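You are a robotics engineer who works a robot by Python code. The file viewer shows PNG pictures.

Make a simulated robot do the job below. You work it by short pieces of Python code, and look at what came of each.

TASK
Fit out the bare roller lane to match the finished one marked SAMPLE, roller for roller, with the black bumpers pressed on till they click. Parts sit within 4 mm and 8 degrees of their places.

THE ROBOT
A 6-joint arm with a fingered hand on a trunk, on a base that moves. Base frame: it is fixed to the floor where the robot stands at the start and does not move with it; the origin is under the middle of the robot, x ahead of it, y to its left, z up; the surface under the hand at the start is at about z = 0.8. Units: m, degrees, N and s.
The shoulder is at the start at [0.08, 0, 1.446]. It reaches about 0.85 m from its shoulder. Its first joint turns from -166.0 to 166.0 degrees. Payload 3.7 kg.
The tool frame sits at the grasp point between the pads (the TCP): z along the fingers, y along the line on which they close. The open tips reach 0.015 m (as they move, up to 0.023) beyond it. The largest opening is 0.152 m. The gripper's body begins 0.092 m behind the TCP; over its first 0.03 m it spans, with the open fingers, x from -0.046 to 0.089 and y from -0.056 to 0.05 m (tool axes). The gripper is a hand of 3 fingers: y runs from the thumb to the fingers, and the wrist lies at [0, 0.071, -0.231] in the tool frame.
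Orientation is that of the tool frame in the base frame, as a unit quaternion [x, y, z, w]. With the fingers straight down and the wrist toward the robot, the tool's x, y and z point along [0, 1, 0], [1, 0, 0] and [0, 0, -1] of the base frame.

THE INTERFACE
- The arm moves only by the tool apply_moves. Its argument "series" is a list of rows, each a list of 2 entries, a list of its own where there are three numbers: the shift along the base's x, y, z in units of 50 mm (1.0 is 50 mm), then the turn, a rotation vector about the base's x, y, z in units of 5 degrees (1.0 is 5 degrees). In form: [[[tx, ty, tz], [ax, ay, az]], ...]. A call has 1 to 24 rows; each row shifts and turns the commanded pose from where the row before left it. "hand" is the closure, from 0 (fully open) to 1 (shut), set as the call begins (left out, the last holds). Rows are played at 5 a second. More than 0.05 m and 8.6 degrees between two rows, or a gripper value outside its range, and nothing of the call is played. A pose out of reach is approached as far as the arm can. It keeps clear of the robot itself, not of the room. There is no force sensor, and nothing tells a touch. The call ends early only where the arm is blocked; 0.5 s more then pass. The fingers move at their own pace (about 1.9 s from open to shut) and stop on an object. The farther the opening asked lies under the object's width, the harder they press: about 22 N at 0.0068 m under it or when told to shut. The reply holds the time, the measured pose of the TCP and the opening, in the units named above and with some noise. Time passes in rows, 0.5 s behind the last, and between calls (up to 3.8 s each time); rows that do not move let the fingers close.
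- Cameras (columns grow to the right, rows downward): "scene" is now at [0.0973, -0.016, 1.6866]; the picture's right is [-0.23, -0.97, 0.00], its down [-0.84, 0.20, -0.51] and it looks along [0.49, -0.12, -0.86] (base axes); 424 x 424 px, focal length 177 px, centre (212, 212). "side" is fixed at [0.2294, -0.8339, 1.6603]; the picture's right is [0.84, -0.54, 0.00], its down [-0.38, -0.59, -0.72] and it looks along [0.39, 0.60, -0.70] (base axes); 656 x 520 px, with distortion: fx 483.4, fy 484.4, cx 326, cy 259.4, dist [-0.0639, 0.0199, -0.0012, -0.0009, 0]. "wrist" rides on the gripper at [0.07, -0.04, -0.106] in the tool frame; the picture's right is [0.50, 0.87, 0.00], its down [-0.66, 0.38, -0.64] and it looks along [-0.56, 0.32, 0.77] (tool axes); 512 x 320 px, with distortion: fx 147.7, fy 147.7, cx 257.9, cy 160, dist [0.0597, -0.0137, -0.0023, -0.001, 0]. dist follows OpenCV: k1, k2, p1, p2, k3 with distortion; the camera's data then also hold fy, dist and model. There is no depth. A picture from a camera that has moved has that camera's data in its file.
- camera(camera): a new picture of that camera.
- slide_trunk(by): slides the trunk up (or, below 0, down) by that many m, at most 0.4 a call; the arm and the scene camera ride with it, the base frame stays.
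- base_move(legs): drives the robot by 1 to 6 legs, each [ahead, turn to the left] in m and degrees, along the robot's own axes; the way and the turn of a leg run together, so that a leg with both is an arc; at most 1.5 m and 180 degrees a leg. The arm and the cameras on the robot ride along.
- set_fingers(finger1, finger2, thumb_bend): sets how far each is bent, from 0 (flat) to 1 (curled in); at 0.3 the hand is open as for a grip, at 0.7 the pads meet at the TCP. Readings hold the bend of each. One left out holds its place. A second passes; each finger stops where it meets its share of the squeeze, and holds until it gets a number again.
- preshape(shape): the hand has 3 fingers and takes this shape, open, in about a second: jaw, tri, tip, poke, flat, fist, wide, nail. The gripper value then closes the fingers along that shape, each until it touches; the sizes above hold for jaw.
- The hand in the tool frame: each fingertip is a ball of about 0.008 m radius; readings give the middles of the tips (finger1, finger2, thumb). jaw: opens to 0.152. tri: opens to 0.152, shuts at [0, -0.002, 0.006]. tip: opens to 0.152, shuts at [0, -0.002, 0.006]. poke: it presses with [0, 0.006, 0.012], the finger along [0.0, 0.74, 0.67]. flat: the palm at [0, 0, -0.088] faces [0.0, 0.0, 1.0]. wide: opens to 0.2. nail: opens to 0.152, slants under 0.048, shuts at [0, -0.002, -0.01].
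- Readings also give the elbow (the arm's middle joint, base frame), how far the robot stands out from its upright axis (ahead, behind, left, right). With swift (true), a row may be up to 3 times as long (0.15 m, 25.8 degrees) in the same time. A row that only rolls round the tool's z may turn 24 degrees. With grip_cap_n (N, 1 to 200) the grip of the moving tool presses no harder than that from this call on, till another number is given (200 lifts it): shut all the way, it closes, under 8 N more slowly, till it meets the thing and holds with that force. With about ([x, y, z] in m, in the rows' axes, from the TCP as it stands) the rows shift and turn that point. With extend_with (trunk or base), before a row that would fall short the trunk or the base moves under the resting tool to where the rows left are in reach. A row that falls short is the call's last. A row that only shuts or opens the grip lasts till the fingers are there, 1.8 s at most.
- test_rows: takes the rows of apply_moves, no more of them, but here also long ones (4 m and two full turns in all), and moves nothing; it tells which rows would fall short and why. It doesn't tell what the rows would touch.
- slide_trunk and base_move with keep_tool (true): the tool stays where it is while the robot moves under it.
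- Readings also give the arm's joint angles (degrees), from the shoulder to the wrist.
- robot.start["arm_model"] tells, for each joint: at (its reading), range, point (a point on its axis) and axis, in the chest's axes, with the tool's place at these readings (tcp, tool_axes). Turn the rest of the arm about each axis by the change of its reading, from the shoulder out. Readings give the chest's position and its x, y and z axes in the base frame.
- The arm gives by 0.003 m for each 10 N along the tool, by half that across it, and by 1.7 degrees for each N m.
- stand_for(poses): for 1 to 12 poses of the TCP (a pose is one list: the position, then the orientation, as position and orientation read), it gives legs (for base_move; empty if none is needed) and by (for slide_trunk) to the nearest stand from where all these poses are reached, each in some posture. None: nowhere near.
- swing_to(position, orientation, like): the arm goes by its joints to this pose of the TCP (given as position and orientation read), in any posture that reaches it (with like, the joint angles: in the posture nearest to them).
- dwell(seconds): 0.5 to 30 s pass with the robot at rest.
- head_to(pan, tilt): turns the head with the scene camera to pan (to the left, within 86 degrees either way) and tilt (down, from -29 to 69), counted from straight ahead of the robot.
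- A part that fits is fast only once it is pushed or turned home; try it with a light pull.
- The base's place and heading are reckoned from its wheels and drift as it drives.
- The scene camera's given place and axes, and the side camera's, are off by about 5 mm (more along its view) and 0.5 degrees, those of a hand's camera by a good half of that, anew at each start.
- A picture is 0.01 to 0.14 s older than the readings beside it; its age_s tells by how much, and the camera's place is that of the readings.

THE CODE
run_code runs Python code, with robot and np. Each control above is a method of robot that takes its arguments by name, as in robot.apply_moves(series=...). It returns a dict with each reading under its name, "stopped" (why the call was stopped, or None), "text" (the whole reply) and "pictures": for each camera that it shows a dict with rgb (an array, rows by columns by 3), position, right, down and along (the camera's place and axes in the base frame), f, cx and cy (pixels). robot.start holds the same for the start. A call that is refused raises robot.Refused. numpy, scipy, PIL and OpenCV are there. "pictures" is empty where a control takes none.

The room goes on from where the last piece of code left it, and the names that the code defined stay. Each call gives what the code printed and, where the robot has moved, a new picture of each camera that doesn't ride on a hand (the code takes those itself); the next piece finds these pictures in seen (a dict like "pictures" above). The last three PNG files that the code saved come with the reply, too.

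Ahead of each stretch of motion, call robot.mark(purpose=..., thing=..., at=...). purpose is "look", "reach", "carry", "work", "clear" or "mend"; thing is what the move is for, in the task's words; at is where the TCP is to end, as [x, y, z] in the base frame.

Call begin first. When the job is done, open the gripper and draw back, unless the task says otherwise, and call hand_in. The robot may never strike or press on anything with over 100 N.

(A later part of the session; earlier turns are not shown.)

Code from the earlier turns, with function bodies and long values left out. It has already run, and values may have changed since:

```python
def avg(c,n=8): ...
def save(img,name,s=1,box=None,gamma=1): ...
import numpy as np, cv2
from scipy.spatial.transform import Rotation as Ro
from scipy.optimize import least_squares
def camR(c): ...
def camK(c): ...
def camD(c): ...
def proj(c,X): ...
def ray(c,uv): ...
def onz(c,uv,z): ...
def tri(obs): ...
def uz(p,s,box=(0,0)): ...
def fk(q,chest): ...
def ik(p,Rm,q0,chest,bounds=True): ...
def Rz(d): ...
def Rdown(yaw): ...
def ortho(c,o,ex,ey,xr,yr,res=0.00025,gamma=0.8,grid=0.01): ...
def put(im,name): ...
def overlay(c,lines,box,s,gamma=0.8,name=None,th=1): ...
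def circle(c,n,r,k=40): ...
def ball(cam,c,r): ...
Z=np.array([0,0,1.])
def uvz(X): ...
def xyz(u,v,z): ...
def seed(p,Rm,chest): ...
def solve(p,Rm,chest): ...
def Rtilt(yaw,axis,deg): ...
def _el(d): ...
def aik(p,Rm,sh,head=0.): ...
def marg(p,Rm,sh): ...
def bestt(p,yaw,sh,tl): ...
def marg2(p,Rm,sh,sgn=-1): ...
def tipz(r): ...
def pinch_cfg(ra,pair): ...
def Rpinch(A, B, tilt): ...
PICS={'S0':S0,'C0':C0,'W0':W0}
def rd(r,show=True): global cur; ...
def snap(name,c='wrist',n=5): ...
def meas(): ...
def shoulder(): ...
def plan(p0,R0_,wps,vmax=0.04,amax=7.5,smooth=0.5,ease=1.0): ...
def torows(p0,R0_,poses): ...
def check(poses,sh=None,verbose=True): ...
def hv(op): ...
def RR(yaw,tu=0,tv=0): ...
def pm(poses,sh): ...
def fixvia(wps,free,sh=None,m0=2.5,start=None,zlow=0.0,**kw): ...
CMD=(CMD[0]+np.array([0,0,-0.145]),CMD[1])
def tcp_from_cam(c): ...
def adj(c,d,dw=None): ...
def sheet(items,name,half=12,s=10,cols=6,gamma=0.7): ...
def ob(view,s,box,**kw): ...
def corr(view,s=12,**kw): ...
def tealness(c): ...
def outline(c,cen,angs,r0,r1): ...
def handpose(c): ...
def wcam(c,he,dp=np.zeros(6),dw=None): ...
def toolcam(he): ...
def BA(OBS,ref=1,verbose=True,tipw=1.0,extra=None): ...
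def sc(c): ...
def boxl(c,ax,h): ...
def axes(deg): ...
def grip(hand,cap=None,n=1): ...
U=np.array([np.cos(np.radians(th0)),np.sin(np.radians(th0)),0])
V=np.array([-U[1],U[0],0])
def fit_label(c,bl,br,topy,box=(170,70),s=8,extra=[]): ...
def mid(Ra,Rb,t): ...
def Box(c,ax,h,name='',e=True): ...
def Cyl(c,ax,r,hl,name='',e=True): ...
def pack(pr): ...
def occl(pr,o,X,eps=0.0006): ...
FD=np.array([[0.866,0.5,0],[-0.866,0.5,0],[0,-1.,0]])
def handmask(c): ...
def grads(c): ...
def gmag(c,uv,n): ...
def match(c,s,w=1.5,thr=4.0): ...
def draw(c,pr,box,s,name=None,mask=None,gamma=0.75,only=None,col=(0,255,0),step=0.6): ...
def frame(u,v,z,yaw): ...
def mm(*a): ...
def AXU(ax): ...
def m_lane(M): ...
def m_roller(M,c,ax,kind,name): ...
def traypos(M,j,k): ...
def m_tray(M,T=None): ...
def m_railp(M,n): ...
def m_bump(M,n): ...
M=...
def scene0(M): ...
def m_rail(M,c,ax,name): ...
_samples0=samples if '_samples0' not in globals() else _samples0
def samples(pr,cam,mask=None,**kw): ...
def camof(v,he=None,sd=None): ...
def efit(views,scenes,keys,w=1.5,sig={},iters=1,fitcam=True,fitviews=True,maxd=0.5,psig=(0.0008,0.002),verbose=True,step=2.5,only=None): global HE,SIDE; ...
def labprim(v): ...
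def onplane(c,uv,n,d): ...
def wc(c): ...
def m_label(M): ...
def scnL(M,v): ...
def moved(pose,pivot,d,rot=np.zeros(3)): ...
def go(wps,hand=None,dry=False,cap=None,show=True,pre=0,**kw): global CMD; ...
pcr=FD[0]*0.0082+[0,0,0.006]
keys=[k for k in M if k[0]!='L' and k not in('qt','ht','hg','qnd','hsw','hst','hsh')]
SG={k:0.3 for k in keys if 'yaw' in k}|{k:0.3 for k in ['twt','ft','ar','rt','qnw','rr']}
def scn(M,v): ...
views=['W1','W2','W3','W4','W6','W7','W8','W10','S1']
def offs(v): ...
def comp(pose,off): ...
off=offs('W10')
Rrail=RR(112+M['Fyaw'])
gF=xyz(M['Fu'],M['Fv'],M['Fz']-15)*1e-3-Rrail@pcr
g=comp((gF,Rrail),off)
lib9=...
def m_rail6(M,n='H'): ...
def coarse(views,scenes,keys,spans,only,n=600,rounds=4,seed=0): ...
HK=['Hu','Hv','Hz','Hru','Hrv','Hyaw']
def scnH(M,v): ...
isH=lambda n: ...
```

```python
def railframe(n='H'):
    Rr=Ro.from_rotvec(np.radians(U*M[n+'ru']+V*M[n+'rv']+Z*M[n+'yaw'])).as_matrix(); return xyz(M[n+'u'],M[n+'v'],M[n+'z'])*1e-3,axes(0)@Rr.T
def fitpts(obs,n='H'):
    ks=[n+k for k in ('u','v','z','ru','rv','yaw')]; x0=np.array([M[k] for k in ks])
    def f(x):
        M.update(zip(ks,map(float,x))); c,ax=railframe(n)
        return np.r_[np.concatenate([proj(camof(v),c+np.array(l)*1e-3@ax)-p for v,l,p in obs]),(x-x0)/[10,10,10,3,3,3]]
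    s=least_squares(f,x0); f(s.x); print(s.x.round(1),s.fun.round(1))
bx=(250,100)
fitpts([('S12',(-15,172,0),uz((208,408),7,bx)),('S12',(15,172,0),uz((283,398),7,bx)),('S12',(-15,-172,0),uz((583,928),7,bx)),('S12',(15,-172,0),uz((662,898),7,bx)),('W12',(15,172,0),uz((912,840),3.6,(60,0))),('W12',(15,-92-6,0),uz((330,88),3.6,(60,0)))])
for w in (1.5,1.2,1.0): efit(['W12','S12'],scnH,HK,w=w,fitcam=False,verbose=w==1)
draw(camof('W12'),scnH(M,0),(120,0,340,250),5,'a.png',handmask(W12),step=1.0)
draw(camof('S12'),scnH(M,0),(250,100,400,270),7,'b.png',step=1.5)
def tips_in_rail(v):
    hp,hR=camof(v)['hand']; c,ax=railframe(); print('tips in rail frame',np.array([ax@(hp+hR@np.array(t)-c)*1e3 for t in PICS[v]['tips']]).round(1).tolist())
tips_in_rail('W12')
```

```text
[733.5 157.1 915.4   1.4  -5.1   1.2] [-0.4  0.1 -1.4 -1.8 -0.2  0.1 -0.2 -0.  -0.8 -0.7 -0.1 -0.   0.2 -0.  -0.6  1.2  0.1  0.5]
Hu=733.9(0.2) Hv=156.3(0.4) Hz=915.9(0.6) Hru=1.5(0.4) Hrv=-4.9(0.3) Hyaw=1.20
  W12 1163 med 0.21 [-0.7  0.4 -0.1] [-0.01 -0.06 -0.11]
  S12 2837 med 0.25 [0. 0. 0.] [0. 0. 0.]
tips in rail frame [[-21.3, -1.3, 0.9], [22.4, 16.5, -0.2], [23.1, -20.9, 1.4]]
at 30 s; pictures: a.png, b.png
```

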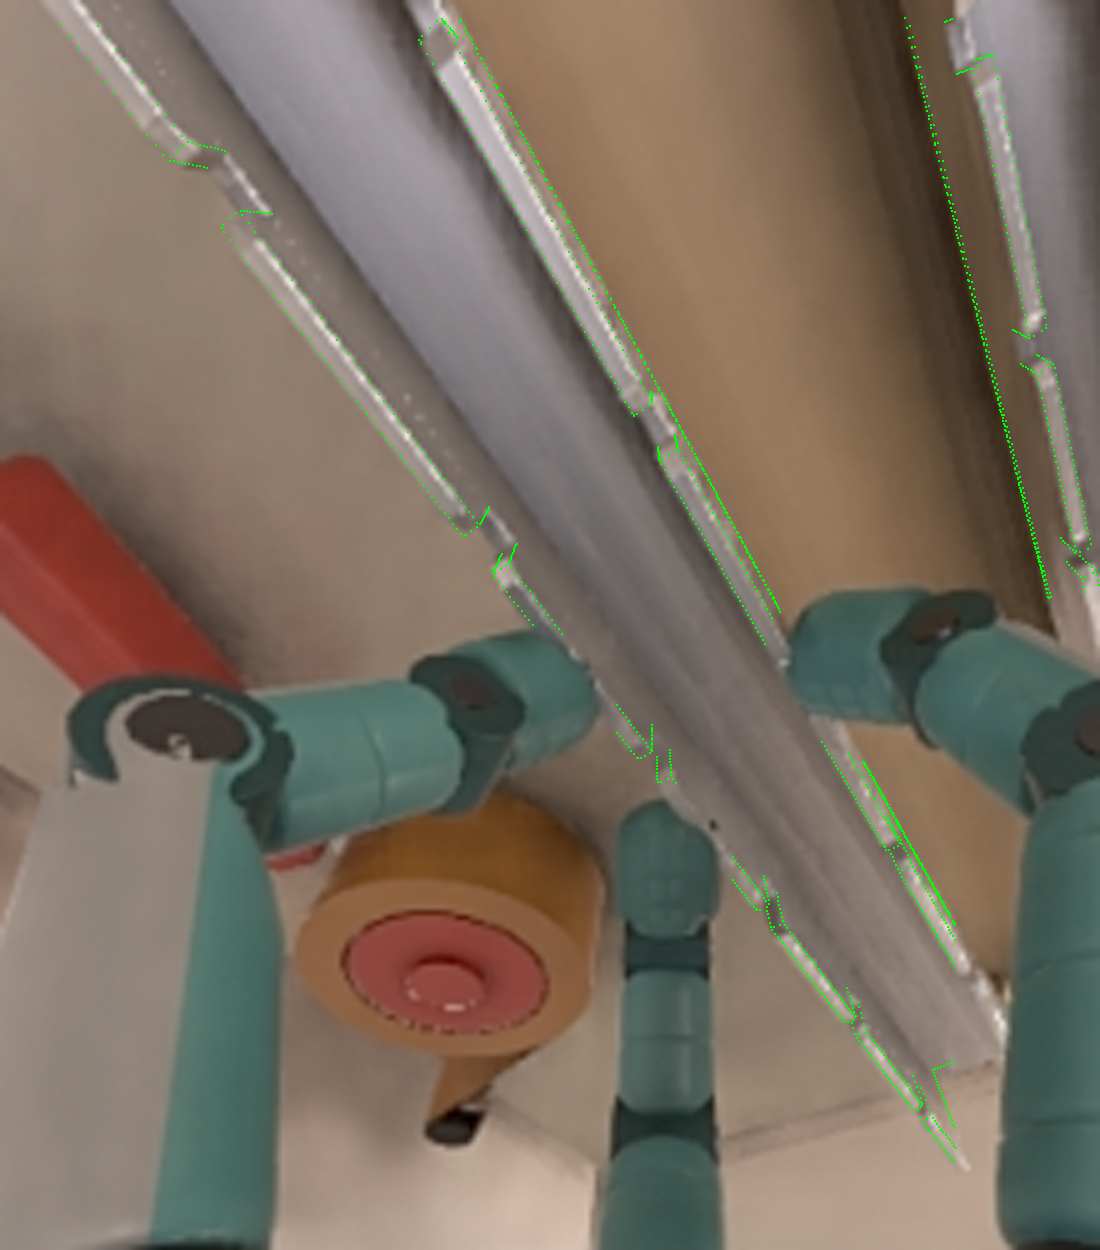

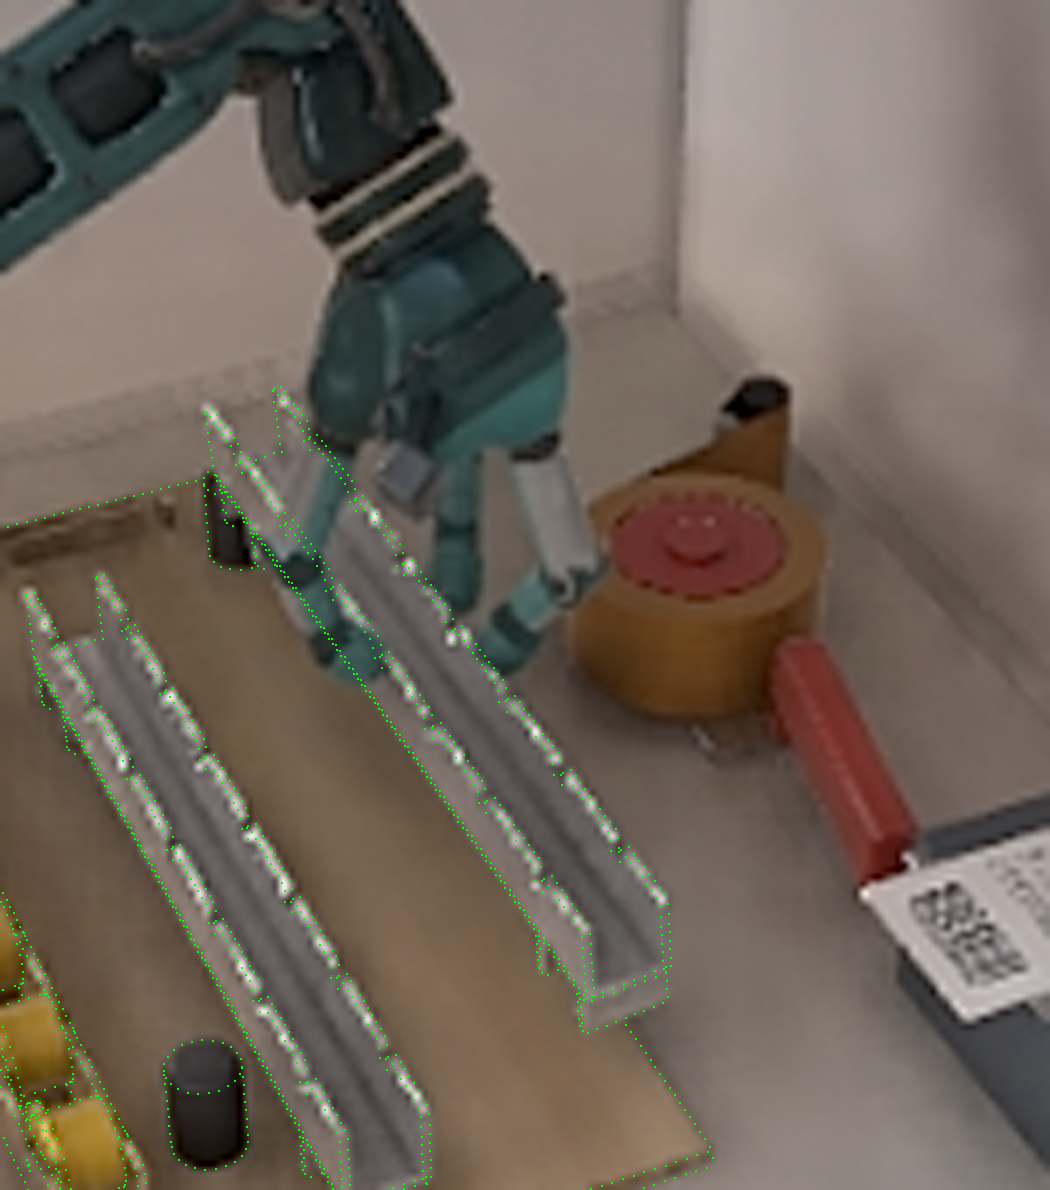

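```python
robot.mark(purpose='mend',thing='far roller rail',at=list(CMD[0]-[0,0,0.053]))
r=go([(CMD[0]+[0,0,-0.040],CMD[1]),(CMD[0]+[0,0,-0.053],CMD[1],0.5)],vmax=0.025,ease=0.6)
snap('W13'); snap('S13','side',4)
M.update(Hz=862.5,Hru=0,Hrv=-2)
print(coarse(['W13','S13'],scnH,HK,[3,3,3,1.0,4,1.5],isH))
for w in (1.5,1.2,1.0): efit(['W13','S13'],scnH,HK,w=w,fitcam=False,verbose=w==1)
draw(camof('W13'),scnH(M,0),(120,0,340,250),5,'a.png',handmask(W13),step=1.0)
draw(camof('S13'),scnH(M,0),(250,120,400,290),7,'b.png',step=1.5)
tips_in_rail('W13')
```

```text
rows 4 q4 min 49 q6 min -91 max -85 q7 -113..-108 maxstep 3 elbow z 1.10
stopped None | t 31.2 pos [0.7611 0.0507 0.8688] uvz [0.7466 0.1561 0.8688] open 0.0437 bend [0.57, 0.64, 0.6]
  q [17.7, 48.8, 0.0, 48.1, -38.3, -84.2, -107.7] chest [0.1194, 0.0415, 1.2996] base [0.1197, 0.0401, 22.1] tips [[0.0292, 0.0166, 0.006], [-0.0175, 0.0111, 0.003], [-0.0003, -0.0233, 0.0033]]
   err mm [-0.1  0.7 -1. ] deg [ 0.11 -0.16  0.02]
W13 cam in tool [ 0.071  -0.0399 -0.1067] [-36.2047 -21.0123  57.5836]
[ 0.0526 -1.5946  1.7198  0.1477 -2.7559 -0.1849]
Hu=734.2(0.2) Hv=154.7(0.4) Hz=864.5(0.4) Hru=0.4(0.3) Hrv=-4.6(0.2) Hyaw=1.07
  W13 1036 med 0.14 [ 0.3  0.2 -0.2] [ 0.02 -0.02 -0.06]
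  S13 2849 med 0.25 [0. 0. 0.] [0. 0. 0.]
tips in rail frame [[-21.2, 1.4, 0.1], [22.4, 19.2, -0.4], [24.0, -19.2, -0.5]]
at 31 s; pictures: scene, side, a.png, b.png
```

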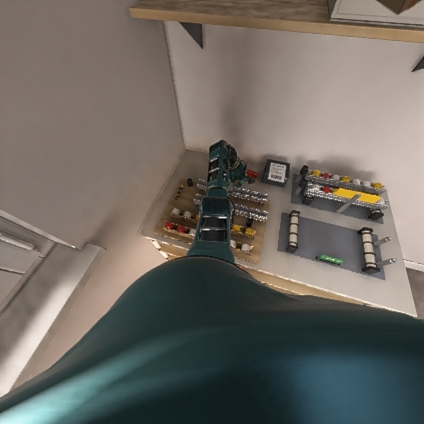

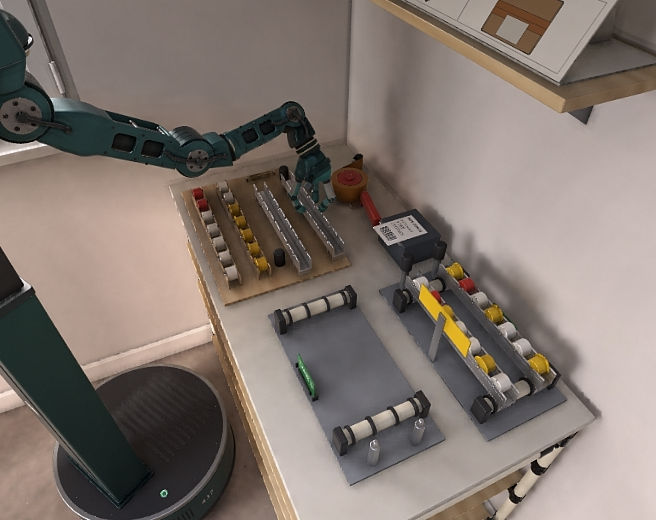

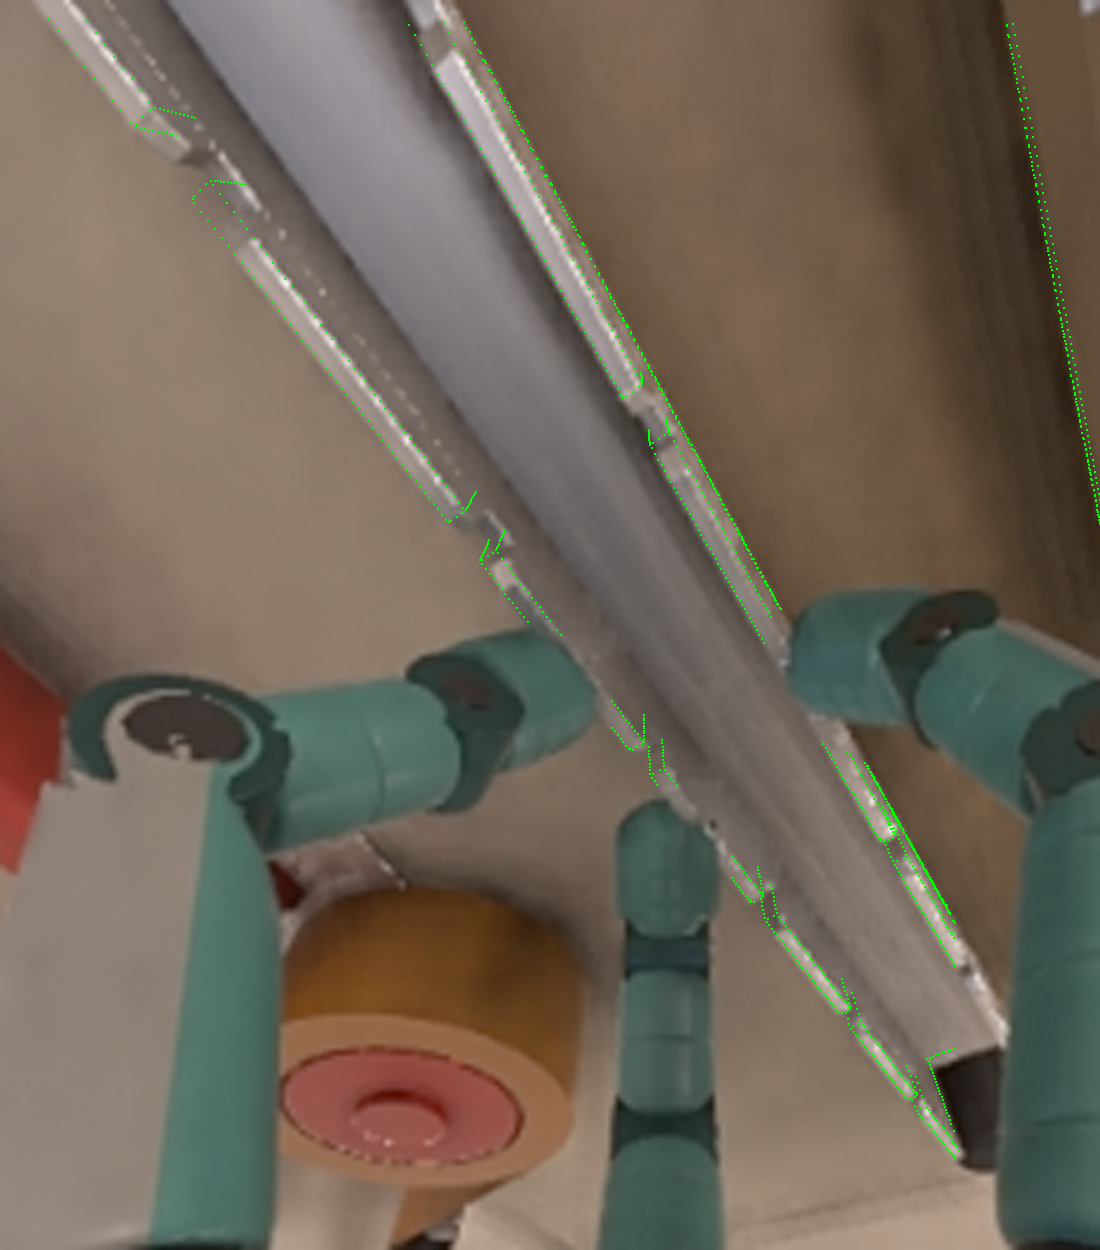

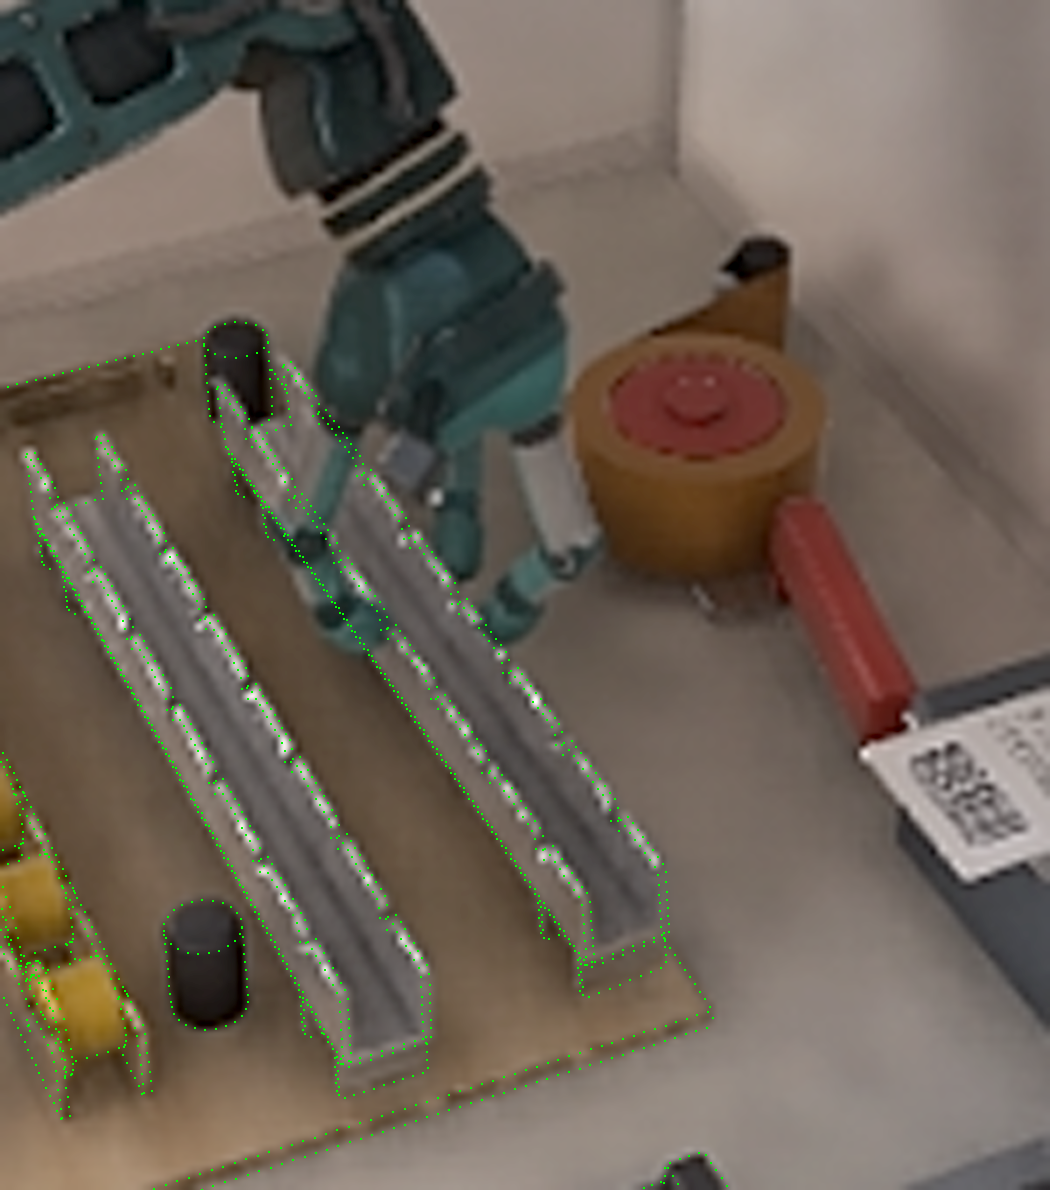

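```python
lib10=r'''
def m_rail(M,c,ax,name):
    F=lambda a,b,c_:c+(a*ax[0]+b*ax[1]+c_*ax[2])*1e-3; pr=[]; H=M['qh']; nd=M['qnd']; ch=M['qch']
    pr.append(Box(F(0,0,-H+1.5),ax,mm(M['qu']+M['qt'],M['ql'],1.5),name+'floor','nz'))
    def eds(w):
        ed=[-M['ql']]
        for k in range(7): ed+=[(k-3)*M['qp']-w,(k-3)*M['qp']+w]
        ed.append(M['ql']); return list(zip(ed[::2],ed[1::2]))
    for s in (-1,1):
        pr.append(Box(F(s*M['qu'],0,-(H+nd)/2),ax,mm(M['qt'],M['ql'],(H-nd)/2),name+'low','nz'))
        for a,b in eds(M['qmw']): pr.append(Box(F(s*M['qu'],(a+b)/2,-ch/2),ax,mm(M['qt'],(b-a)/2,ch/2),name+'wall','top'))
        for a,b in eds(M['qnw']): pr.append(Box(F(s*M['qu'],(a+b)/2,-(nd+ch)/2),ax,mm(M['qt'],(b-a)/2,(nd-ch)/2),name+'slot','end'))
        for q in (-1,1): pr.append(Box(F(0,s*M['qsv']+q*M['qsg'],-H-M['qsh']/2),ax,mm(M['qsw'],1.5,M['qsh']/2),name+'lug'))
    return pr
def samples(pr,cam,mask=None,**kw):
    s=_samples0(pr,cam,mask,**kw); fl=np.array([p[5] if isinstance(p[5],str) else '' for p in pr])[s['I']]
    bad=((fl=='nz')&(s['L'][:,2]==1))|((fl=='nb')&(s['L'][:,2]==-1))|((fl=='top')&(s['L'][:,2]!=1))|((fl=='end')&(np.abs(s['L'][:,1])!=1))
    return {k:v[~bad] for k,v in s.items()}
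def bend(r): return 0.3+(0.0839-r)/0.1895
def fingers(r1=None,r2=None,rt=None):
    a={k:float(bend(v)) for k,v in (('finger1',r1),('finger2',r2),('thumb_bend',rt)) if v is not None}
    return rd(robot.set_fingers(**a))
'''
open('lib10.py','w').write(lib10); exec(lib10)
M.update(qch=3.5,qmw=6.3,qnw=2.6)
off=offs('W13')
Rrail=RR(112+1.0); gF=xyz(738.3,156.5,862.4-17)*1e-3-Rrail@(FD[0]*0.008+[0,0,0.006])
g=comp((gF,Rrail),off)
r=go([g],hand=hv(0.072),pre=1,vmax=0.012)
snap('W14'); snap('S14','side',4)
M.update(Hu=738.3,Hv=156.5,Hz=862.4,Hru=0,Hrv=0,Hyaw=1)
print(coarse(['W14','S14'],scnH,HK,[3,2,1,0.2,0.5,1],isH))
for w in (1.5,1.2,1.0): efit(['W14','S14'],scnH,HK+['qmw','qnw','qch','qnd'],w=w,fitcam=False,verbose=w==1,sig=dict(qmw=0.5,qnw=0.3,qch=0.5,qnd=0.5))
draw(camof('W14'),scnH(M,0),(100,0,460,250),4,'a.png',handmask(W14),step=1.0)
tips_in_rail('W14')
```

```text
true-cmd [-0.2  0.5 -0.8] [ 0.11 -0.19 -0.14]
   rows 3 q4 min 45 q6 min -84 max -81 q7 -108..-107 maxstep 2 elbow z 1.10
stopped None | t 33.0 pos [0.7612 0.0504 0.8515] uvz [0.7468 0.1558 0.8515] open 0.0737 bend [0.51, 0.51, 0.5]
  q [17.8, 48.8, 0.0, 44.4, -38.3, -80.7, -106.4] chest [0.1189, 0.0414, 1.2996] base [0.1197, 0.0401, 22.1] tips [[0.0384, 0.0218, 0.0063], [-0.0382, 0.0218, 0.0062], [-0.0002, -0.0453, 0.0057]]
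   err mm [ 0.3 -0.3 -0.7] deg [-0.15 -0.16  0.18]
W14 cam in tool [ 0.0714 -0.0412 -0.1066] [-36.3357 -21.0911  57.5055]
[-1.5613  0.2621 -0.7964 -0.1482 -0.4156  0.5443]
Hu=736.5(0.2) Hv=157.1(0.3) Hz=861.7(0.4) Hru=-0.1(0.2) Hrv=-0.3(0.2) Hyaw=1.51 qmw=6.0(0.2) qnw=3.0(0.1) qch=3.1(0.3) qnd=9.9(0.5)
  W14 978 med 0.13 [-0.3  0.2  0.4] [ 0.03 -0.04 -0.12]
  S14 2715 med 0.25 [0. 0. 0.] [0. 0. 0.]
tips in rail frame [[-34.4, -2.2, -15.6], [32.1, 35.7, -15.8], [32.3, -41.4, -15.2]]
at 33 s; pictures: scene, side, a.png
```

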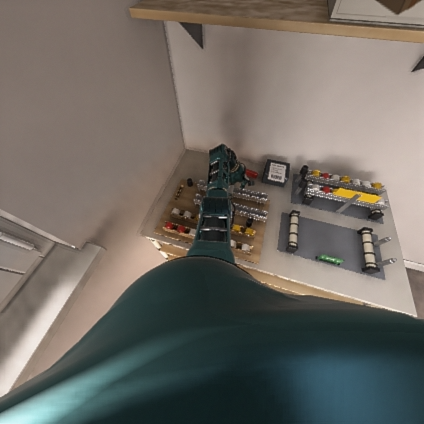

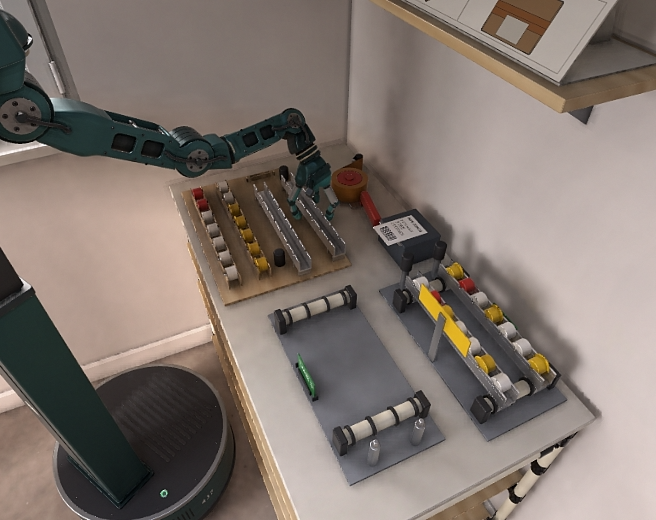

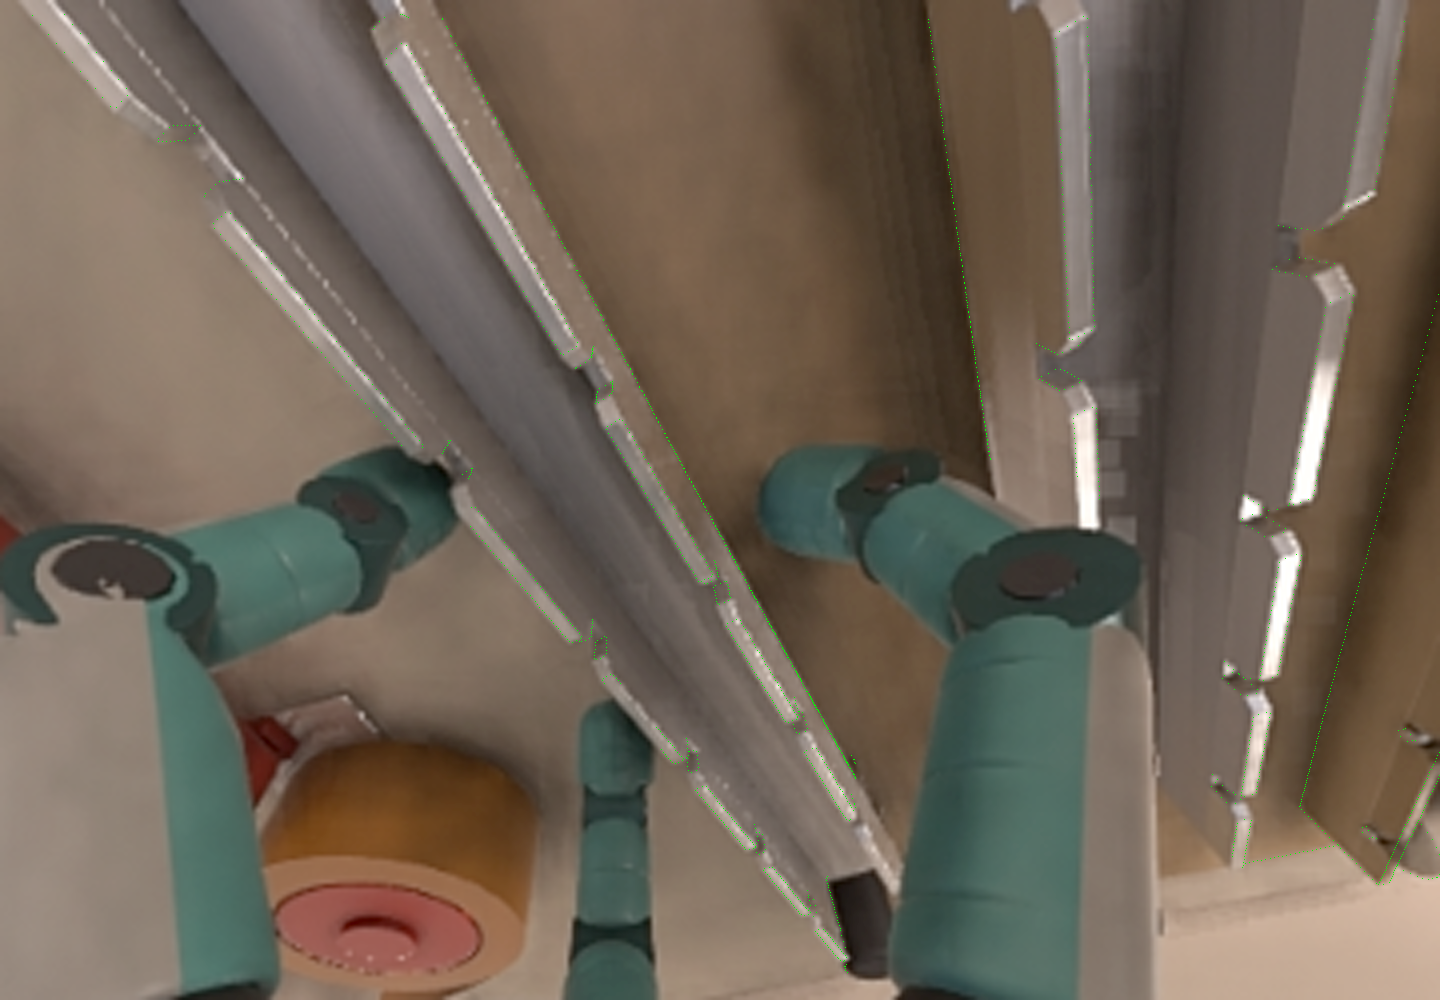

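```python
r=fingers(0.018,0.027,0.027)
snap('W15'); snap('S15','side',4)
for w in (1.5,1.2,1.0): efit(['W15','S15'],scnH,HK,w=w,fitcam=False,verbose=w==1)
tips_in_rail('W15')
draw(camof('W15'),scnH(M,0),(100,0,460,250),4,'a.png',handmask(W15),step=1.0);
```

```text
stopped None | t 34.3 pos [0.7608 0.0511 0.8519] uvz [0.7463 0.1565 0.8519] open 0.0359 bend [0.57, 0.6, 0.59]
  q [17.8, 48.7, 0.0, 44.7, -38.3, -80.9, -106.6] chest [0.119, 0.0413, 1.2996] base [0.1197, 0.0401, 22.1] tips [[0.0273, 0.0153, 0.0091], [-0.0245, 0.0132, 0.006], [0.0002, -0.0268, 0.005]]
W15 cam in tool [ 0.0729 -0.0403 -0.106 ] [-36.3457 -20.9908  57.4716]
Hu=735.9(0.2) Hv=157.3(0.3) Hz=861.8(0.4) Hru=-0.1(0.2) Hrv=-0.9(0.2) Hyaw=1.52
  W15 910 med 0.15 [ 0.5 -0.4  0.3] [-0.02 -0.09 -0.09]
  S15 2717 med 0.25 [0. 0. 0.] [0. 0. 0.]
tips in rail frame [[-21.8, -2.5, -18.2], [24.3, 21.3, -15.9], [22.7, -25.7, -14.8]]
at 34 s; pictures: scene, side, a.png
```

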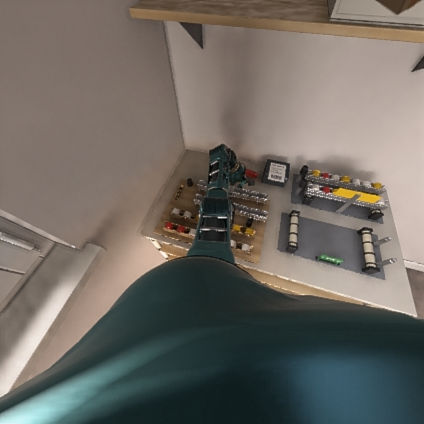

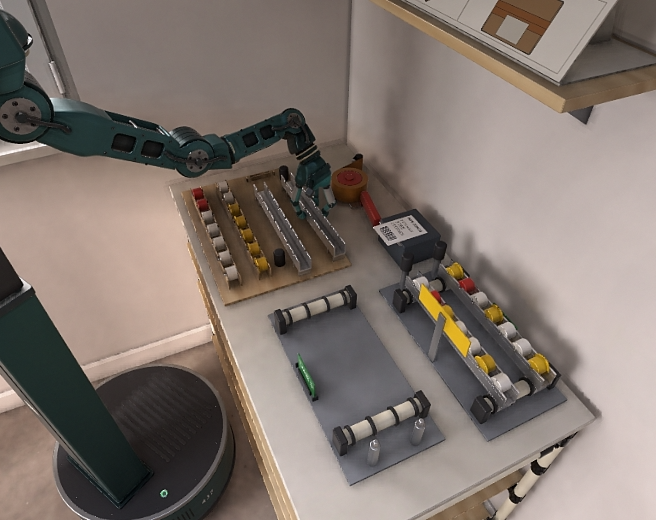

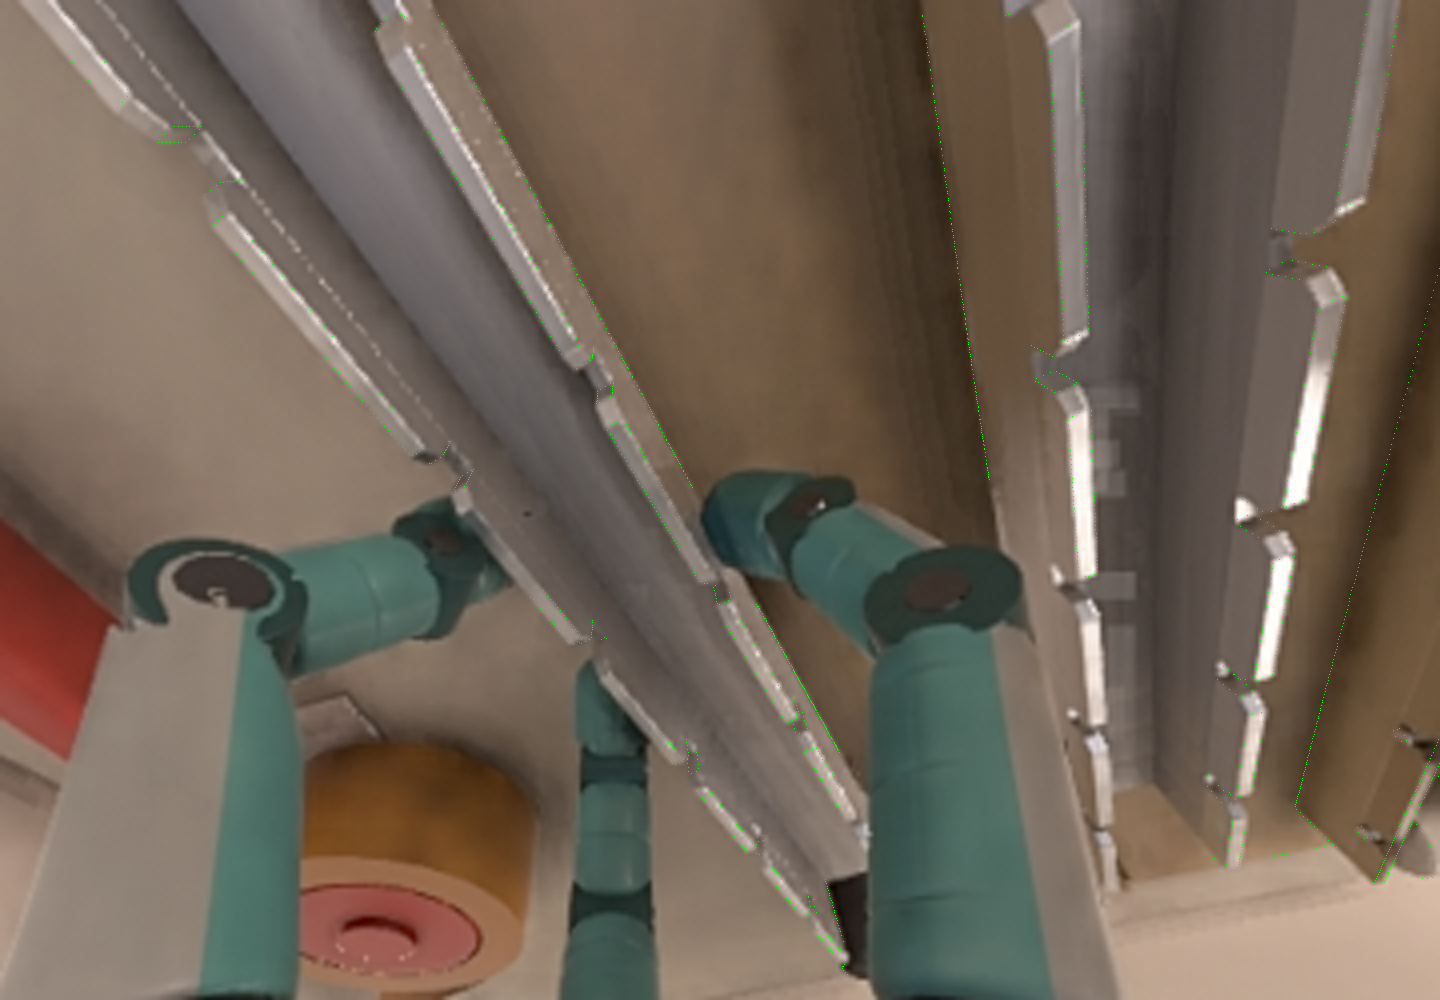

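```python
robot.mark(purpose='carry',thing='far roller rail',at=list(xyz(0.674,-0.3005,0.873)))
r=go([(CMD[0]+[0,0,0.030],CMD[1])],vmax=0.012,ease=1.5)
snap('W16'); snap('S16','side',4)
M['Hz']+=27
print(coarse(['W16','S16'],scnH,HK,[2,1.5,5,1.5,4,1],isH))
for w in (1.5,1.2,1.0): efit(['W16','S16'],scnH,HK,w=w,fitcam=False,verbose=w==1)
tips_in_rail('W16')
draw(camof('W16'),scnH(M,0),(100,0,460,250),4,'a.png',handmask(W16),step=1.0);
```

```text
rows 4 q4 min 46 q6 min -87 max -82 q7 -111..-107 maxstep 3 elbow z 1.10
stopped None | t 35.4 pos [0.7604 0.0504 0.8804] uvz [0.746  0.1557 0.8804] open 0.0354 bend [0.57, 0.61, 0.59]
  q [17.7, 48.3, 0.0, 51.9, -37.8, -86.3, -110.8] chest [0.1196, 0.0413, 1.2996] base [0.1197, 0.0401, 22.1] tips [[0.0282, 0.0157, 0.0083], [-0.0228, 0.0126, 0.0049], [0.0, -0.0244, 0.0031]]
   err mm [-0.5 -0.4 -1.8] deg [-0.04 -0.12  0.18]
W16 cam in tool [ 0.0712 -0.0403 -0.1075] [-36.3277 -21.0275  57.3808]
[-2.0602  0.5329  1.1143 -0.8704 -3.998  -0.2944]
Hu=733.0(0.2) Hv=157.9(0.3) Hz=890.1(0.4) Hru=-0.7(0.3) Hrv=-5.1(0.2) Hyaw=1.16
  W16 986 med 0.13 [-0.7  0.3  0. ] [ 0.02 -0.01 -0.15]
  S16 2706 med 0.25 [0. 0. 0.] [0. 0. 0.]
tips in rail frame [[-21.8, -2.8, -15.4], [24.0, 20.0, -15.8], [23.0, -23.5, -14.4]]
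at 35 s; pictures: scene, side, a.png
```

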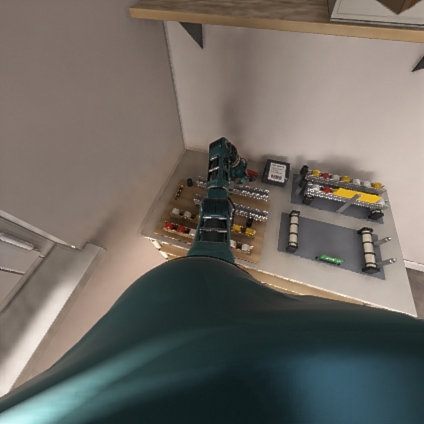

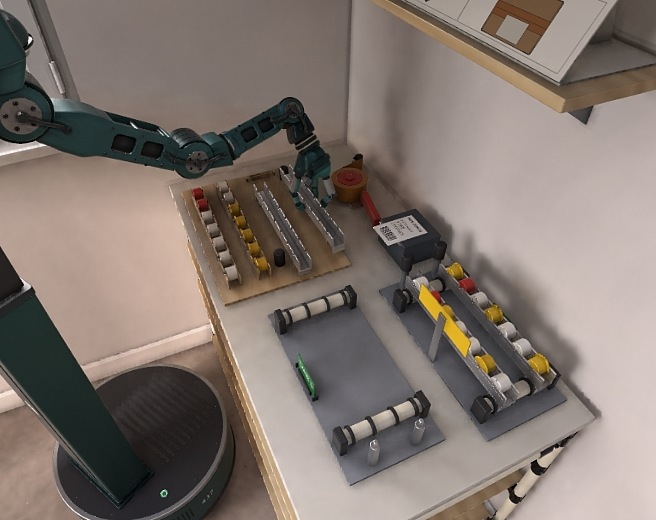

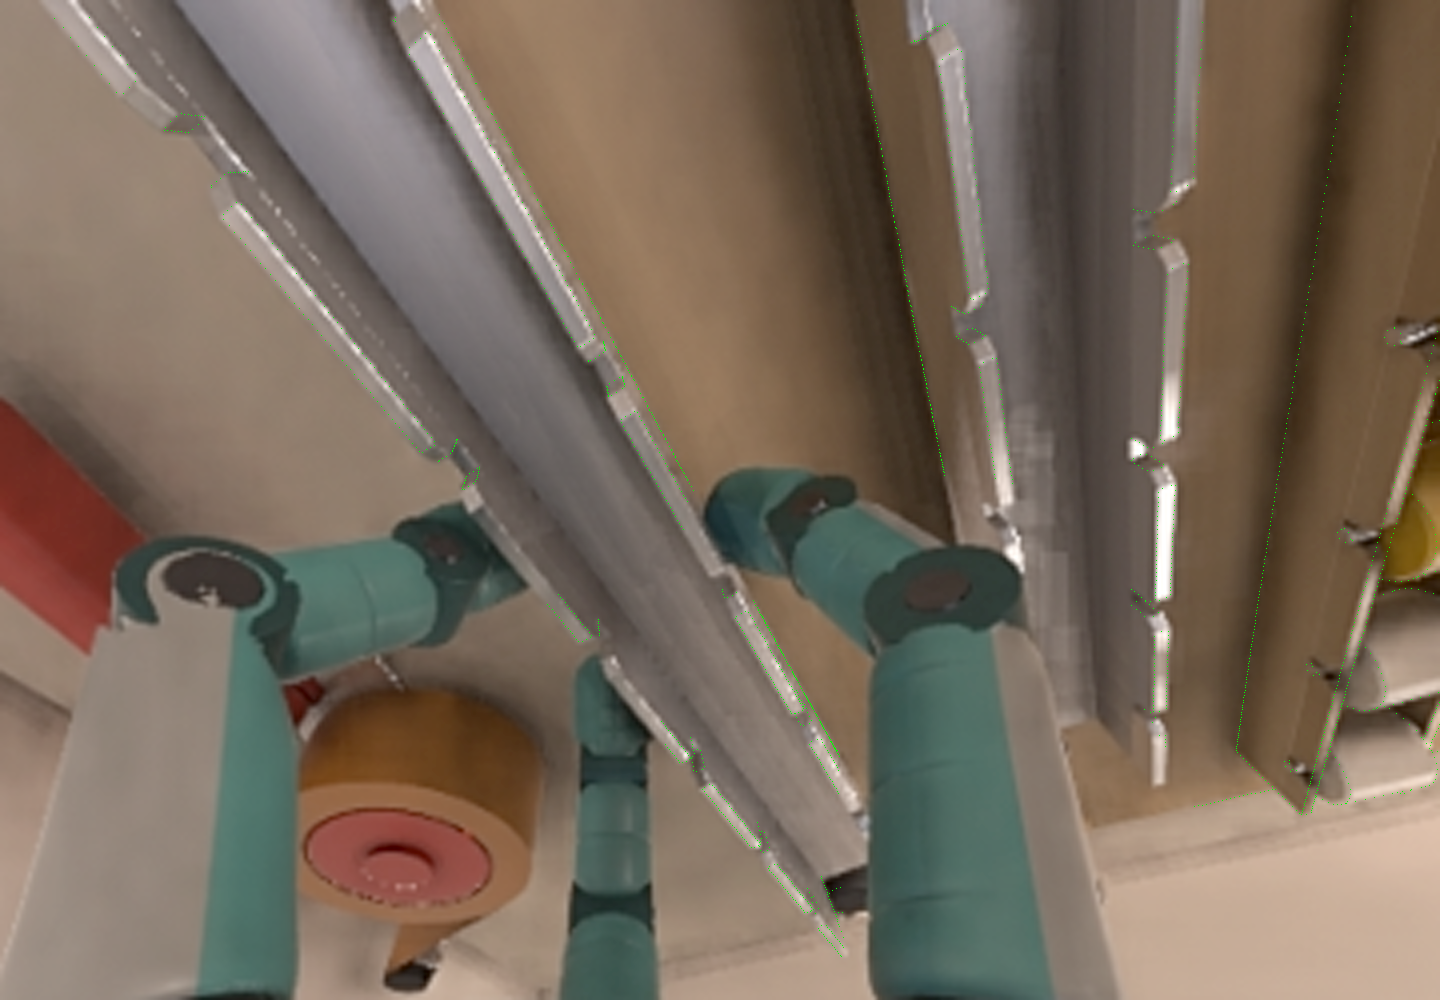

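```python
def rail_to(v,uoff,dz,vv=0):
    "commanded pose that puts the held rail over the lane seat"
    c,ax=railframe(); hp,hR=camof(v)['hand']
    o,axl,F=frame(M['lu'],M['lv'],M['lz'],M['lyaw']); ct=F(uoff,vv,M['tz']+M['tr']+M['qh']+dz)
    Rr=axl.T@ax
    print('   rail->target',(uvz(ct-c)*1e3).round(1),uvz(Ro.from_matrix(Rr).as_rotvec(degrees=True)).round(2))
    return comp((ct+Rr@(hp-c),Rr@hR),offs(v))
hov=rail_to('W16',45,30)
wp=[(CMD[0]+xyz(0,-0.03,0.038),CMD[1]),(CMD[0]+xyz(-0.015,-0.2,0.042),mid(CMD[1],hov[1],0.5)),(hov[0]+xyz(0.005,0.05,0.012),hov[1]),hov]
ps=go(wp,dry=True,vmax=0.035,ease=2)
print(pm(ps,shoulder()).round(0))
```

```text
rail->target [ -69.  -458.3   22.8] [ 0.71  5.05 -0.97]
   true-cmd [-1.6 -0.4 -1. ] [ 0.02 -0.2   0.05]
   out of reach [ 0.6774 -0.2942  0.9059] 0.6075
would fall short: row 16 (row 16: the arm is stretched; short by 0.008 m and 0.0 degrees; the last pose is in reach with the trunk moved by -0.05 m; with extend_with the robot looks for a place from which the rows are in reach)
[ 15.  17.  19.  20.  21.  21.  20.  20.  20.  19.  17.  15.  12.   6. -10. -15.]
at 35 s; pictures: scene, side
```

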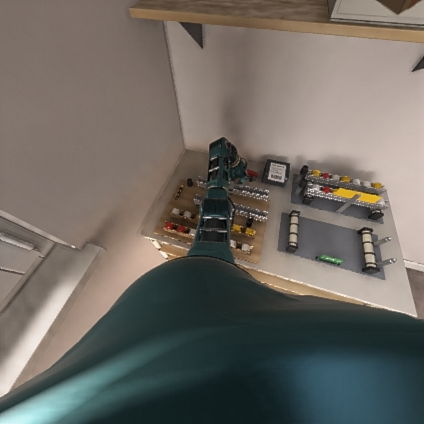

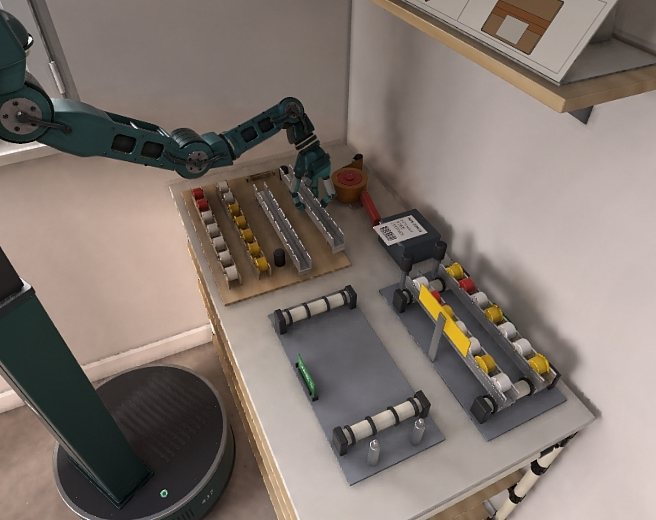

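```python
hov=rail_to('W16',-45,32)
robot.mark(purpose='carry',thing='roller rail',at=list(hov[0]-[0,0,0.032]))
wp=[(CMD[0]+xyz(-0.005,-0.025,0.045),CMD[1]),(CMD[0]+xyz(-0.075,-0.22,0.05),mid(CMD[1],hov[1],0.5)),(hov[0]+xyz(0.012,0.05,0.018),hov[1]),hov]
ps=go(wp,dry=True,vmax=0.035,ease=2); m=pm(ps,shoulder()); print(m.round(0))
c,ax=railframe(); hp,hR=camof('W16')['hand']; cin=hR.T@(c-hp)
print(np.array([uvz(p+R_@cin) for p,R_ in ps]).round(3).T)
if m.min()>1:
    r=go(wp,vmax=0.035,ease=2)
    snap('W17'); snap('S17','side',6)
    M.update(Hu=M['lu']-45,Hv=M['lv'],Hz=882.7+32,Hru=0,Hrv=0,Hyaw=M['lyaw'])
    def scnH(M,v): return m_lane(M)+m_tray(M)+m_railp(M,'N')+m_bump(M,'bL')+m_bump(M,'bR')+m_rail6(M)+m_label(M)
    print(coarse(['W17','S17'],scnH,HK,[3,3,5,1.5,3,1],isH))
    for w in (1.5,1.2,1.0): efit(['W17','S17'],scnH,HK,w=w,fitcam=False,verbose=w==1)
    tips_in_rail('W17')
    draw(camof('W17'),scnH(M,0),(0,0,512,280),3,'a.png',handmask(W17),step=1.0)
    draw(camof('S17'),scnH(M,0),(260,250,440,480),6,'b.png',step=1.5)
```

```text
rail->target [-159.  -458.6   24.8] [ 0.71  5.05 -0.97]
   true-cmd [-1.6 -0.4 -1. ] [ 0.02 -0.2   0.05]
   rows 17 q4 min 54 q6 min -96 max -77 q7 -164..-113 maxstep 7 elbow z 1.05
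every row is in reach
[15. 18. 21. 20. 19. 19. 19. 20. 20. 22. 20. 17. 15. 12. 10.  8.  8.]
[[ 0.734  0.731  0.723  0.712  0.701  0.689  0.677  0.666  0.654  0.642  0.629  0.617  0.605  0.593  0.583  0.577  0.576]
 [ 0.154  0.141  0.116  0.084  0.052  0.02  -0.013 -0.045 -0.077 -0.109 -0.141 -0.173 -0.206 -0.238 -0.269 -0.293 -0.3  ]
 [ 0.899  0.92   0.935  0.938  0.938  0.939  0.94   0.941  0.941  0.94   0.938  0.937  0.936  0.934  0.927  0.919  0.916]]
   rows 17 q4 min 54 q6 min -96 max -77 q7 -164..-113 maxstep 7 elbow z 1.05
stopped None | t 39.4 pos [ 0.5389 -0.383   0.9032] uvz [ 0.587  -0.3043  0.9032] open 0.0351 bend [0.57, 0.61, 0.59]
  q [71.7, 44.2, 0.0, 66.0, -14.6, -76.1, -163.8] chest [0.1192, 0.041, 1.2996] base [0.1197, 0.0401, 22.1] tips [[0.0282, 0.0157, 0.0083], [-0.022, 0.0124, 0.0043], [0.0, -0.0244, 0.0031]]
   err mm [ 0.3 -1.7 -2.7] deg [ 0.03 -0.15  0.12]
W17 cam in tool [ 0.0701 -0.0401 -0.109 ] [-36.3654 -20.7909  57.5352]
[ 1.8644 -1.3763  0.1839 -0.5006 -0.601  -0.1164]
Hu=576.7(0.2) Hv=-302.2(0.3) Hz=914.4(0.4) Hru=-0.3(0.3) Hrv=-0.3(0.2) Hyaw=0.14
  W17 783 med 0.15 [ 1.  -0.3  0. ] [ 0.07  0.01 -0.06]
  S17 1712 med 0.25 [0. 0. 0.] [0. 0. 0.]
tips in rail frame [[-21.8, -2.8, -14.9], [23.5, 19.5, -14.8], [23.0, -23.4, -14.4]]
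at 39 s; pictures: scene, side, a.png, b.png
```

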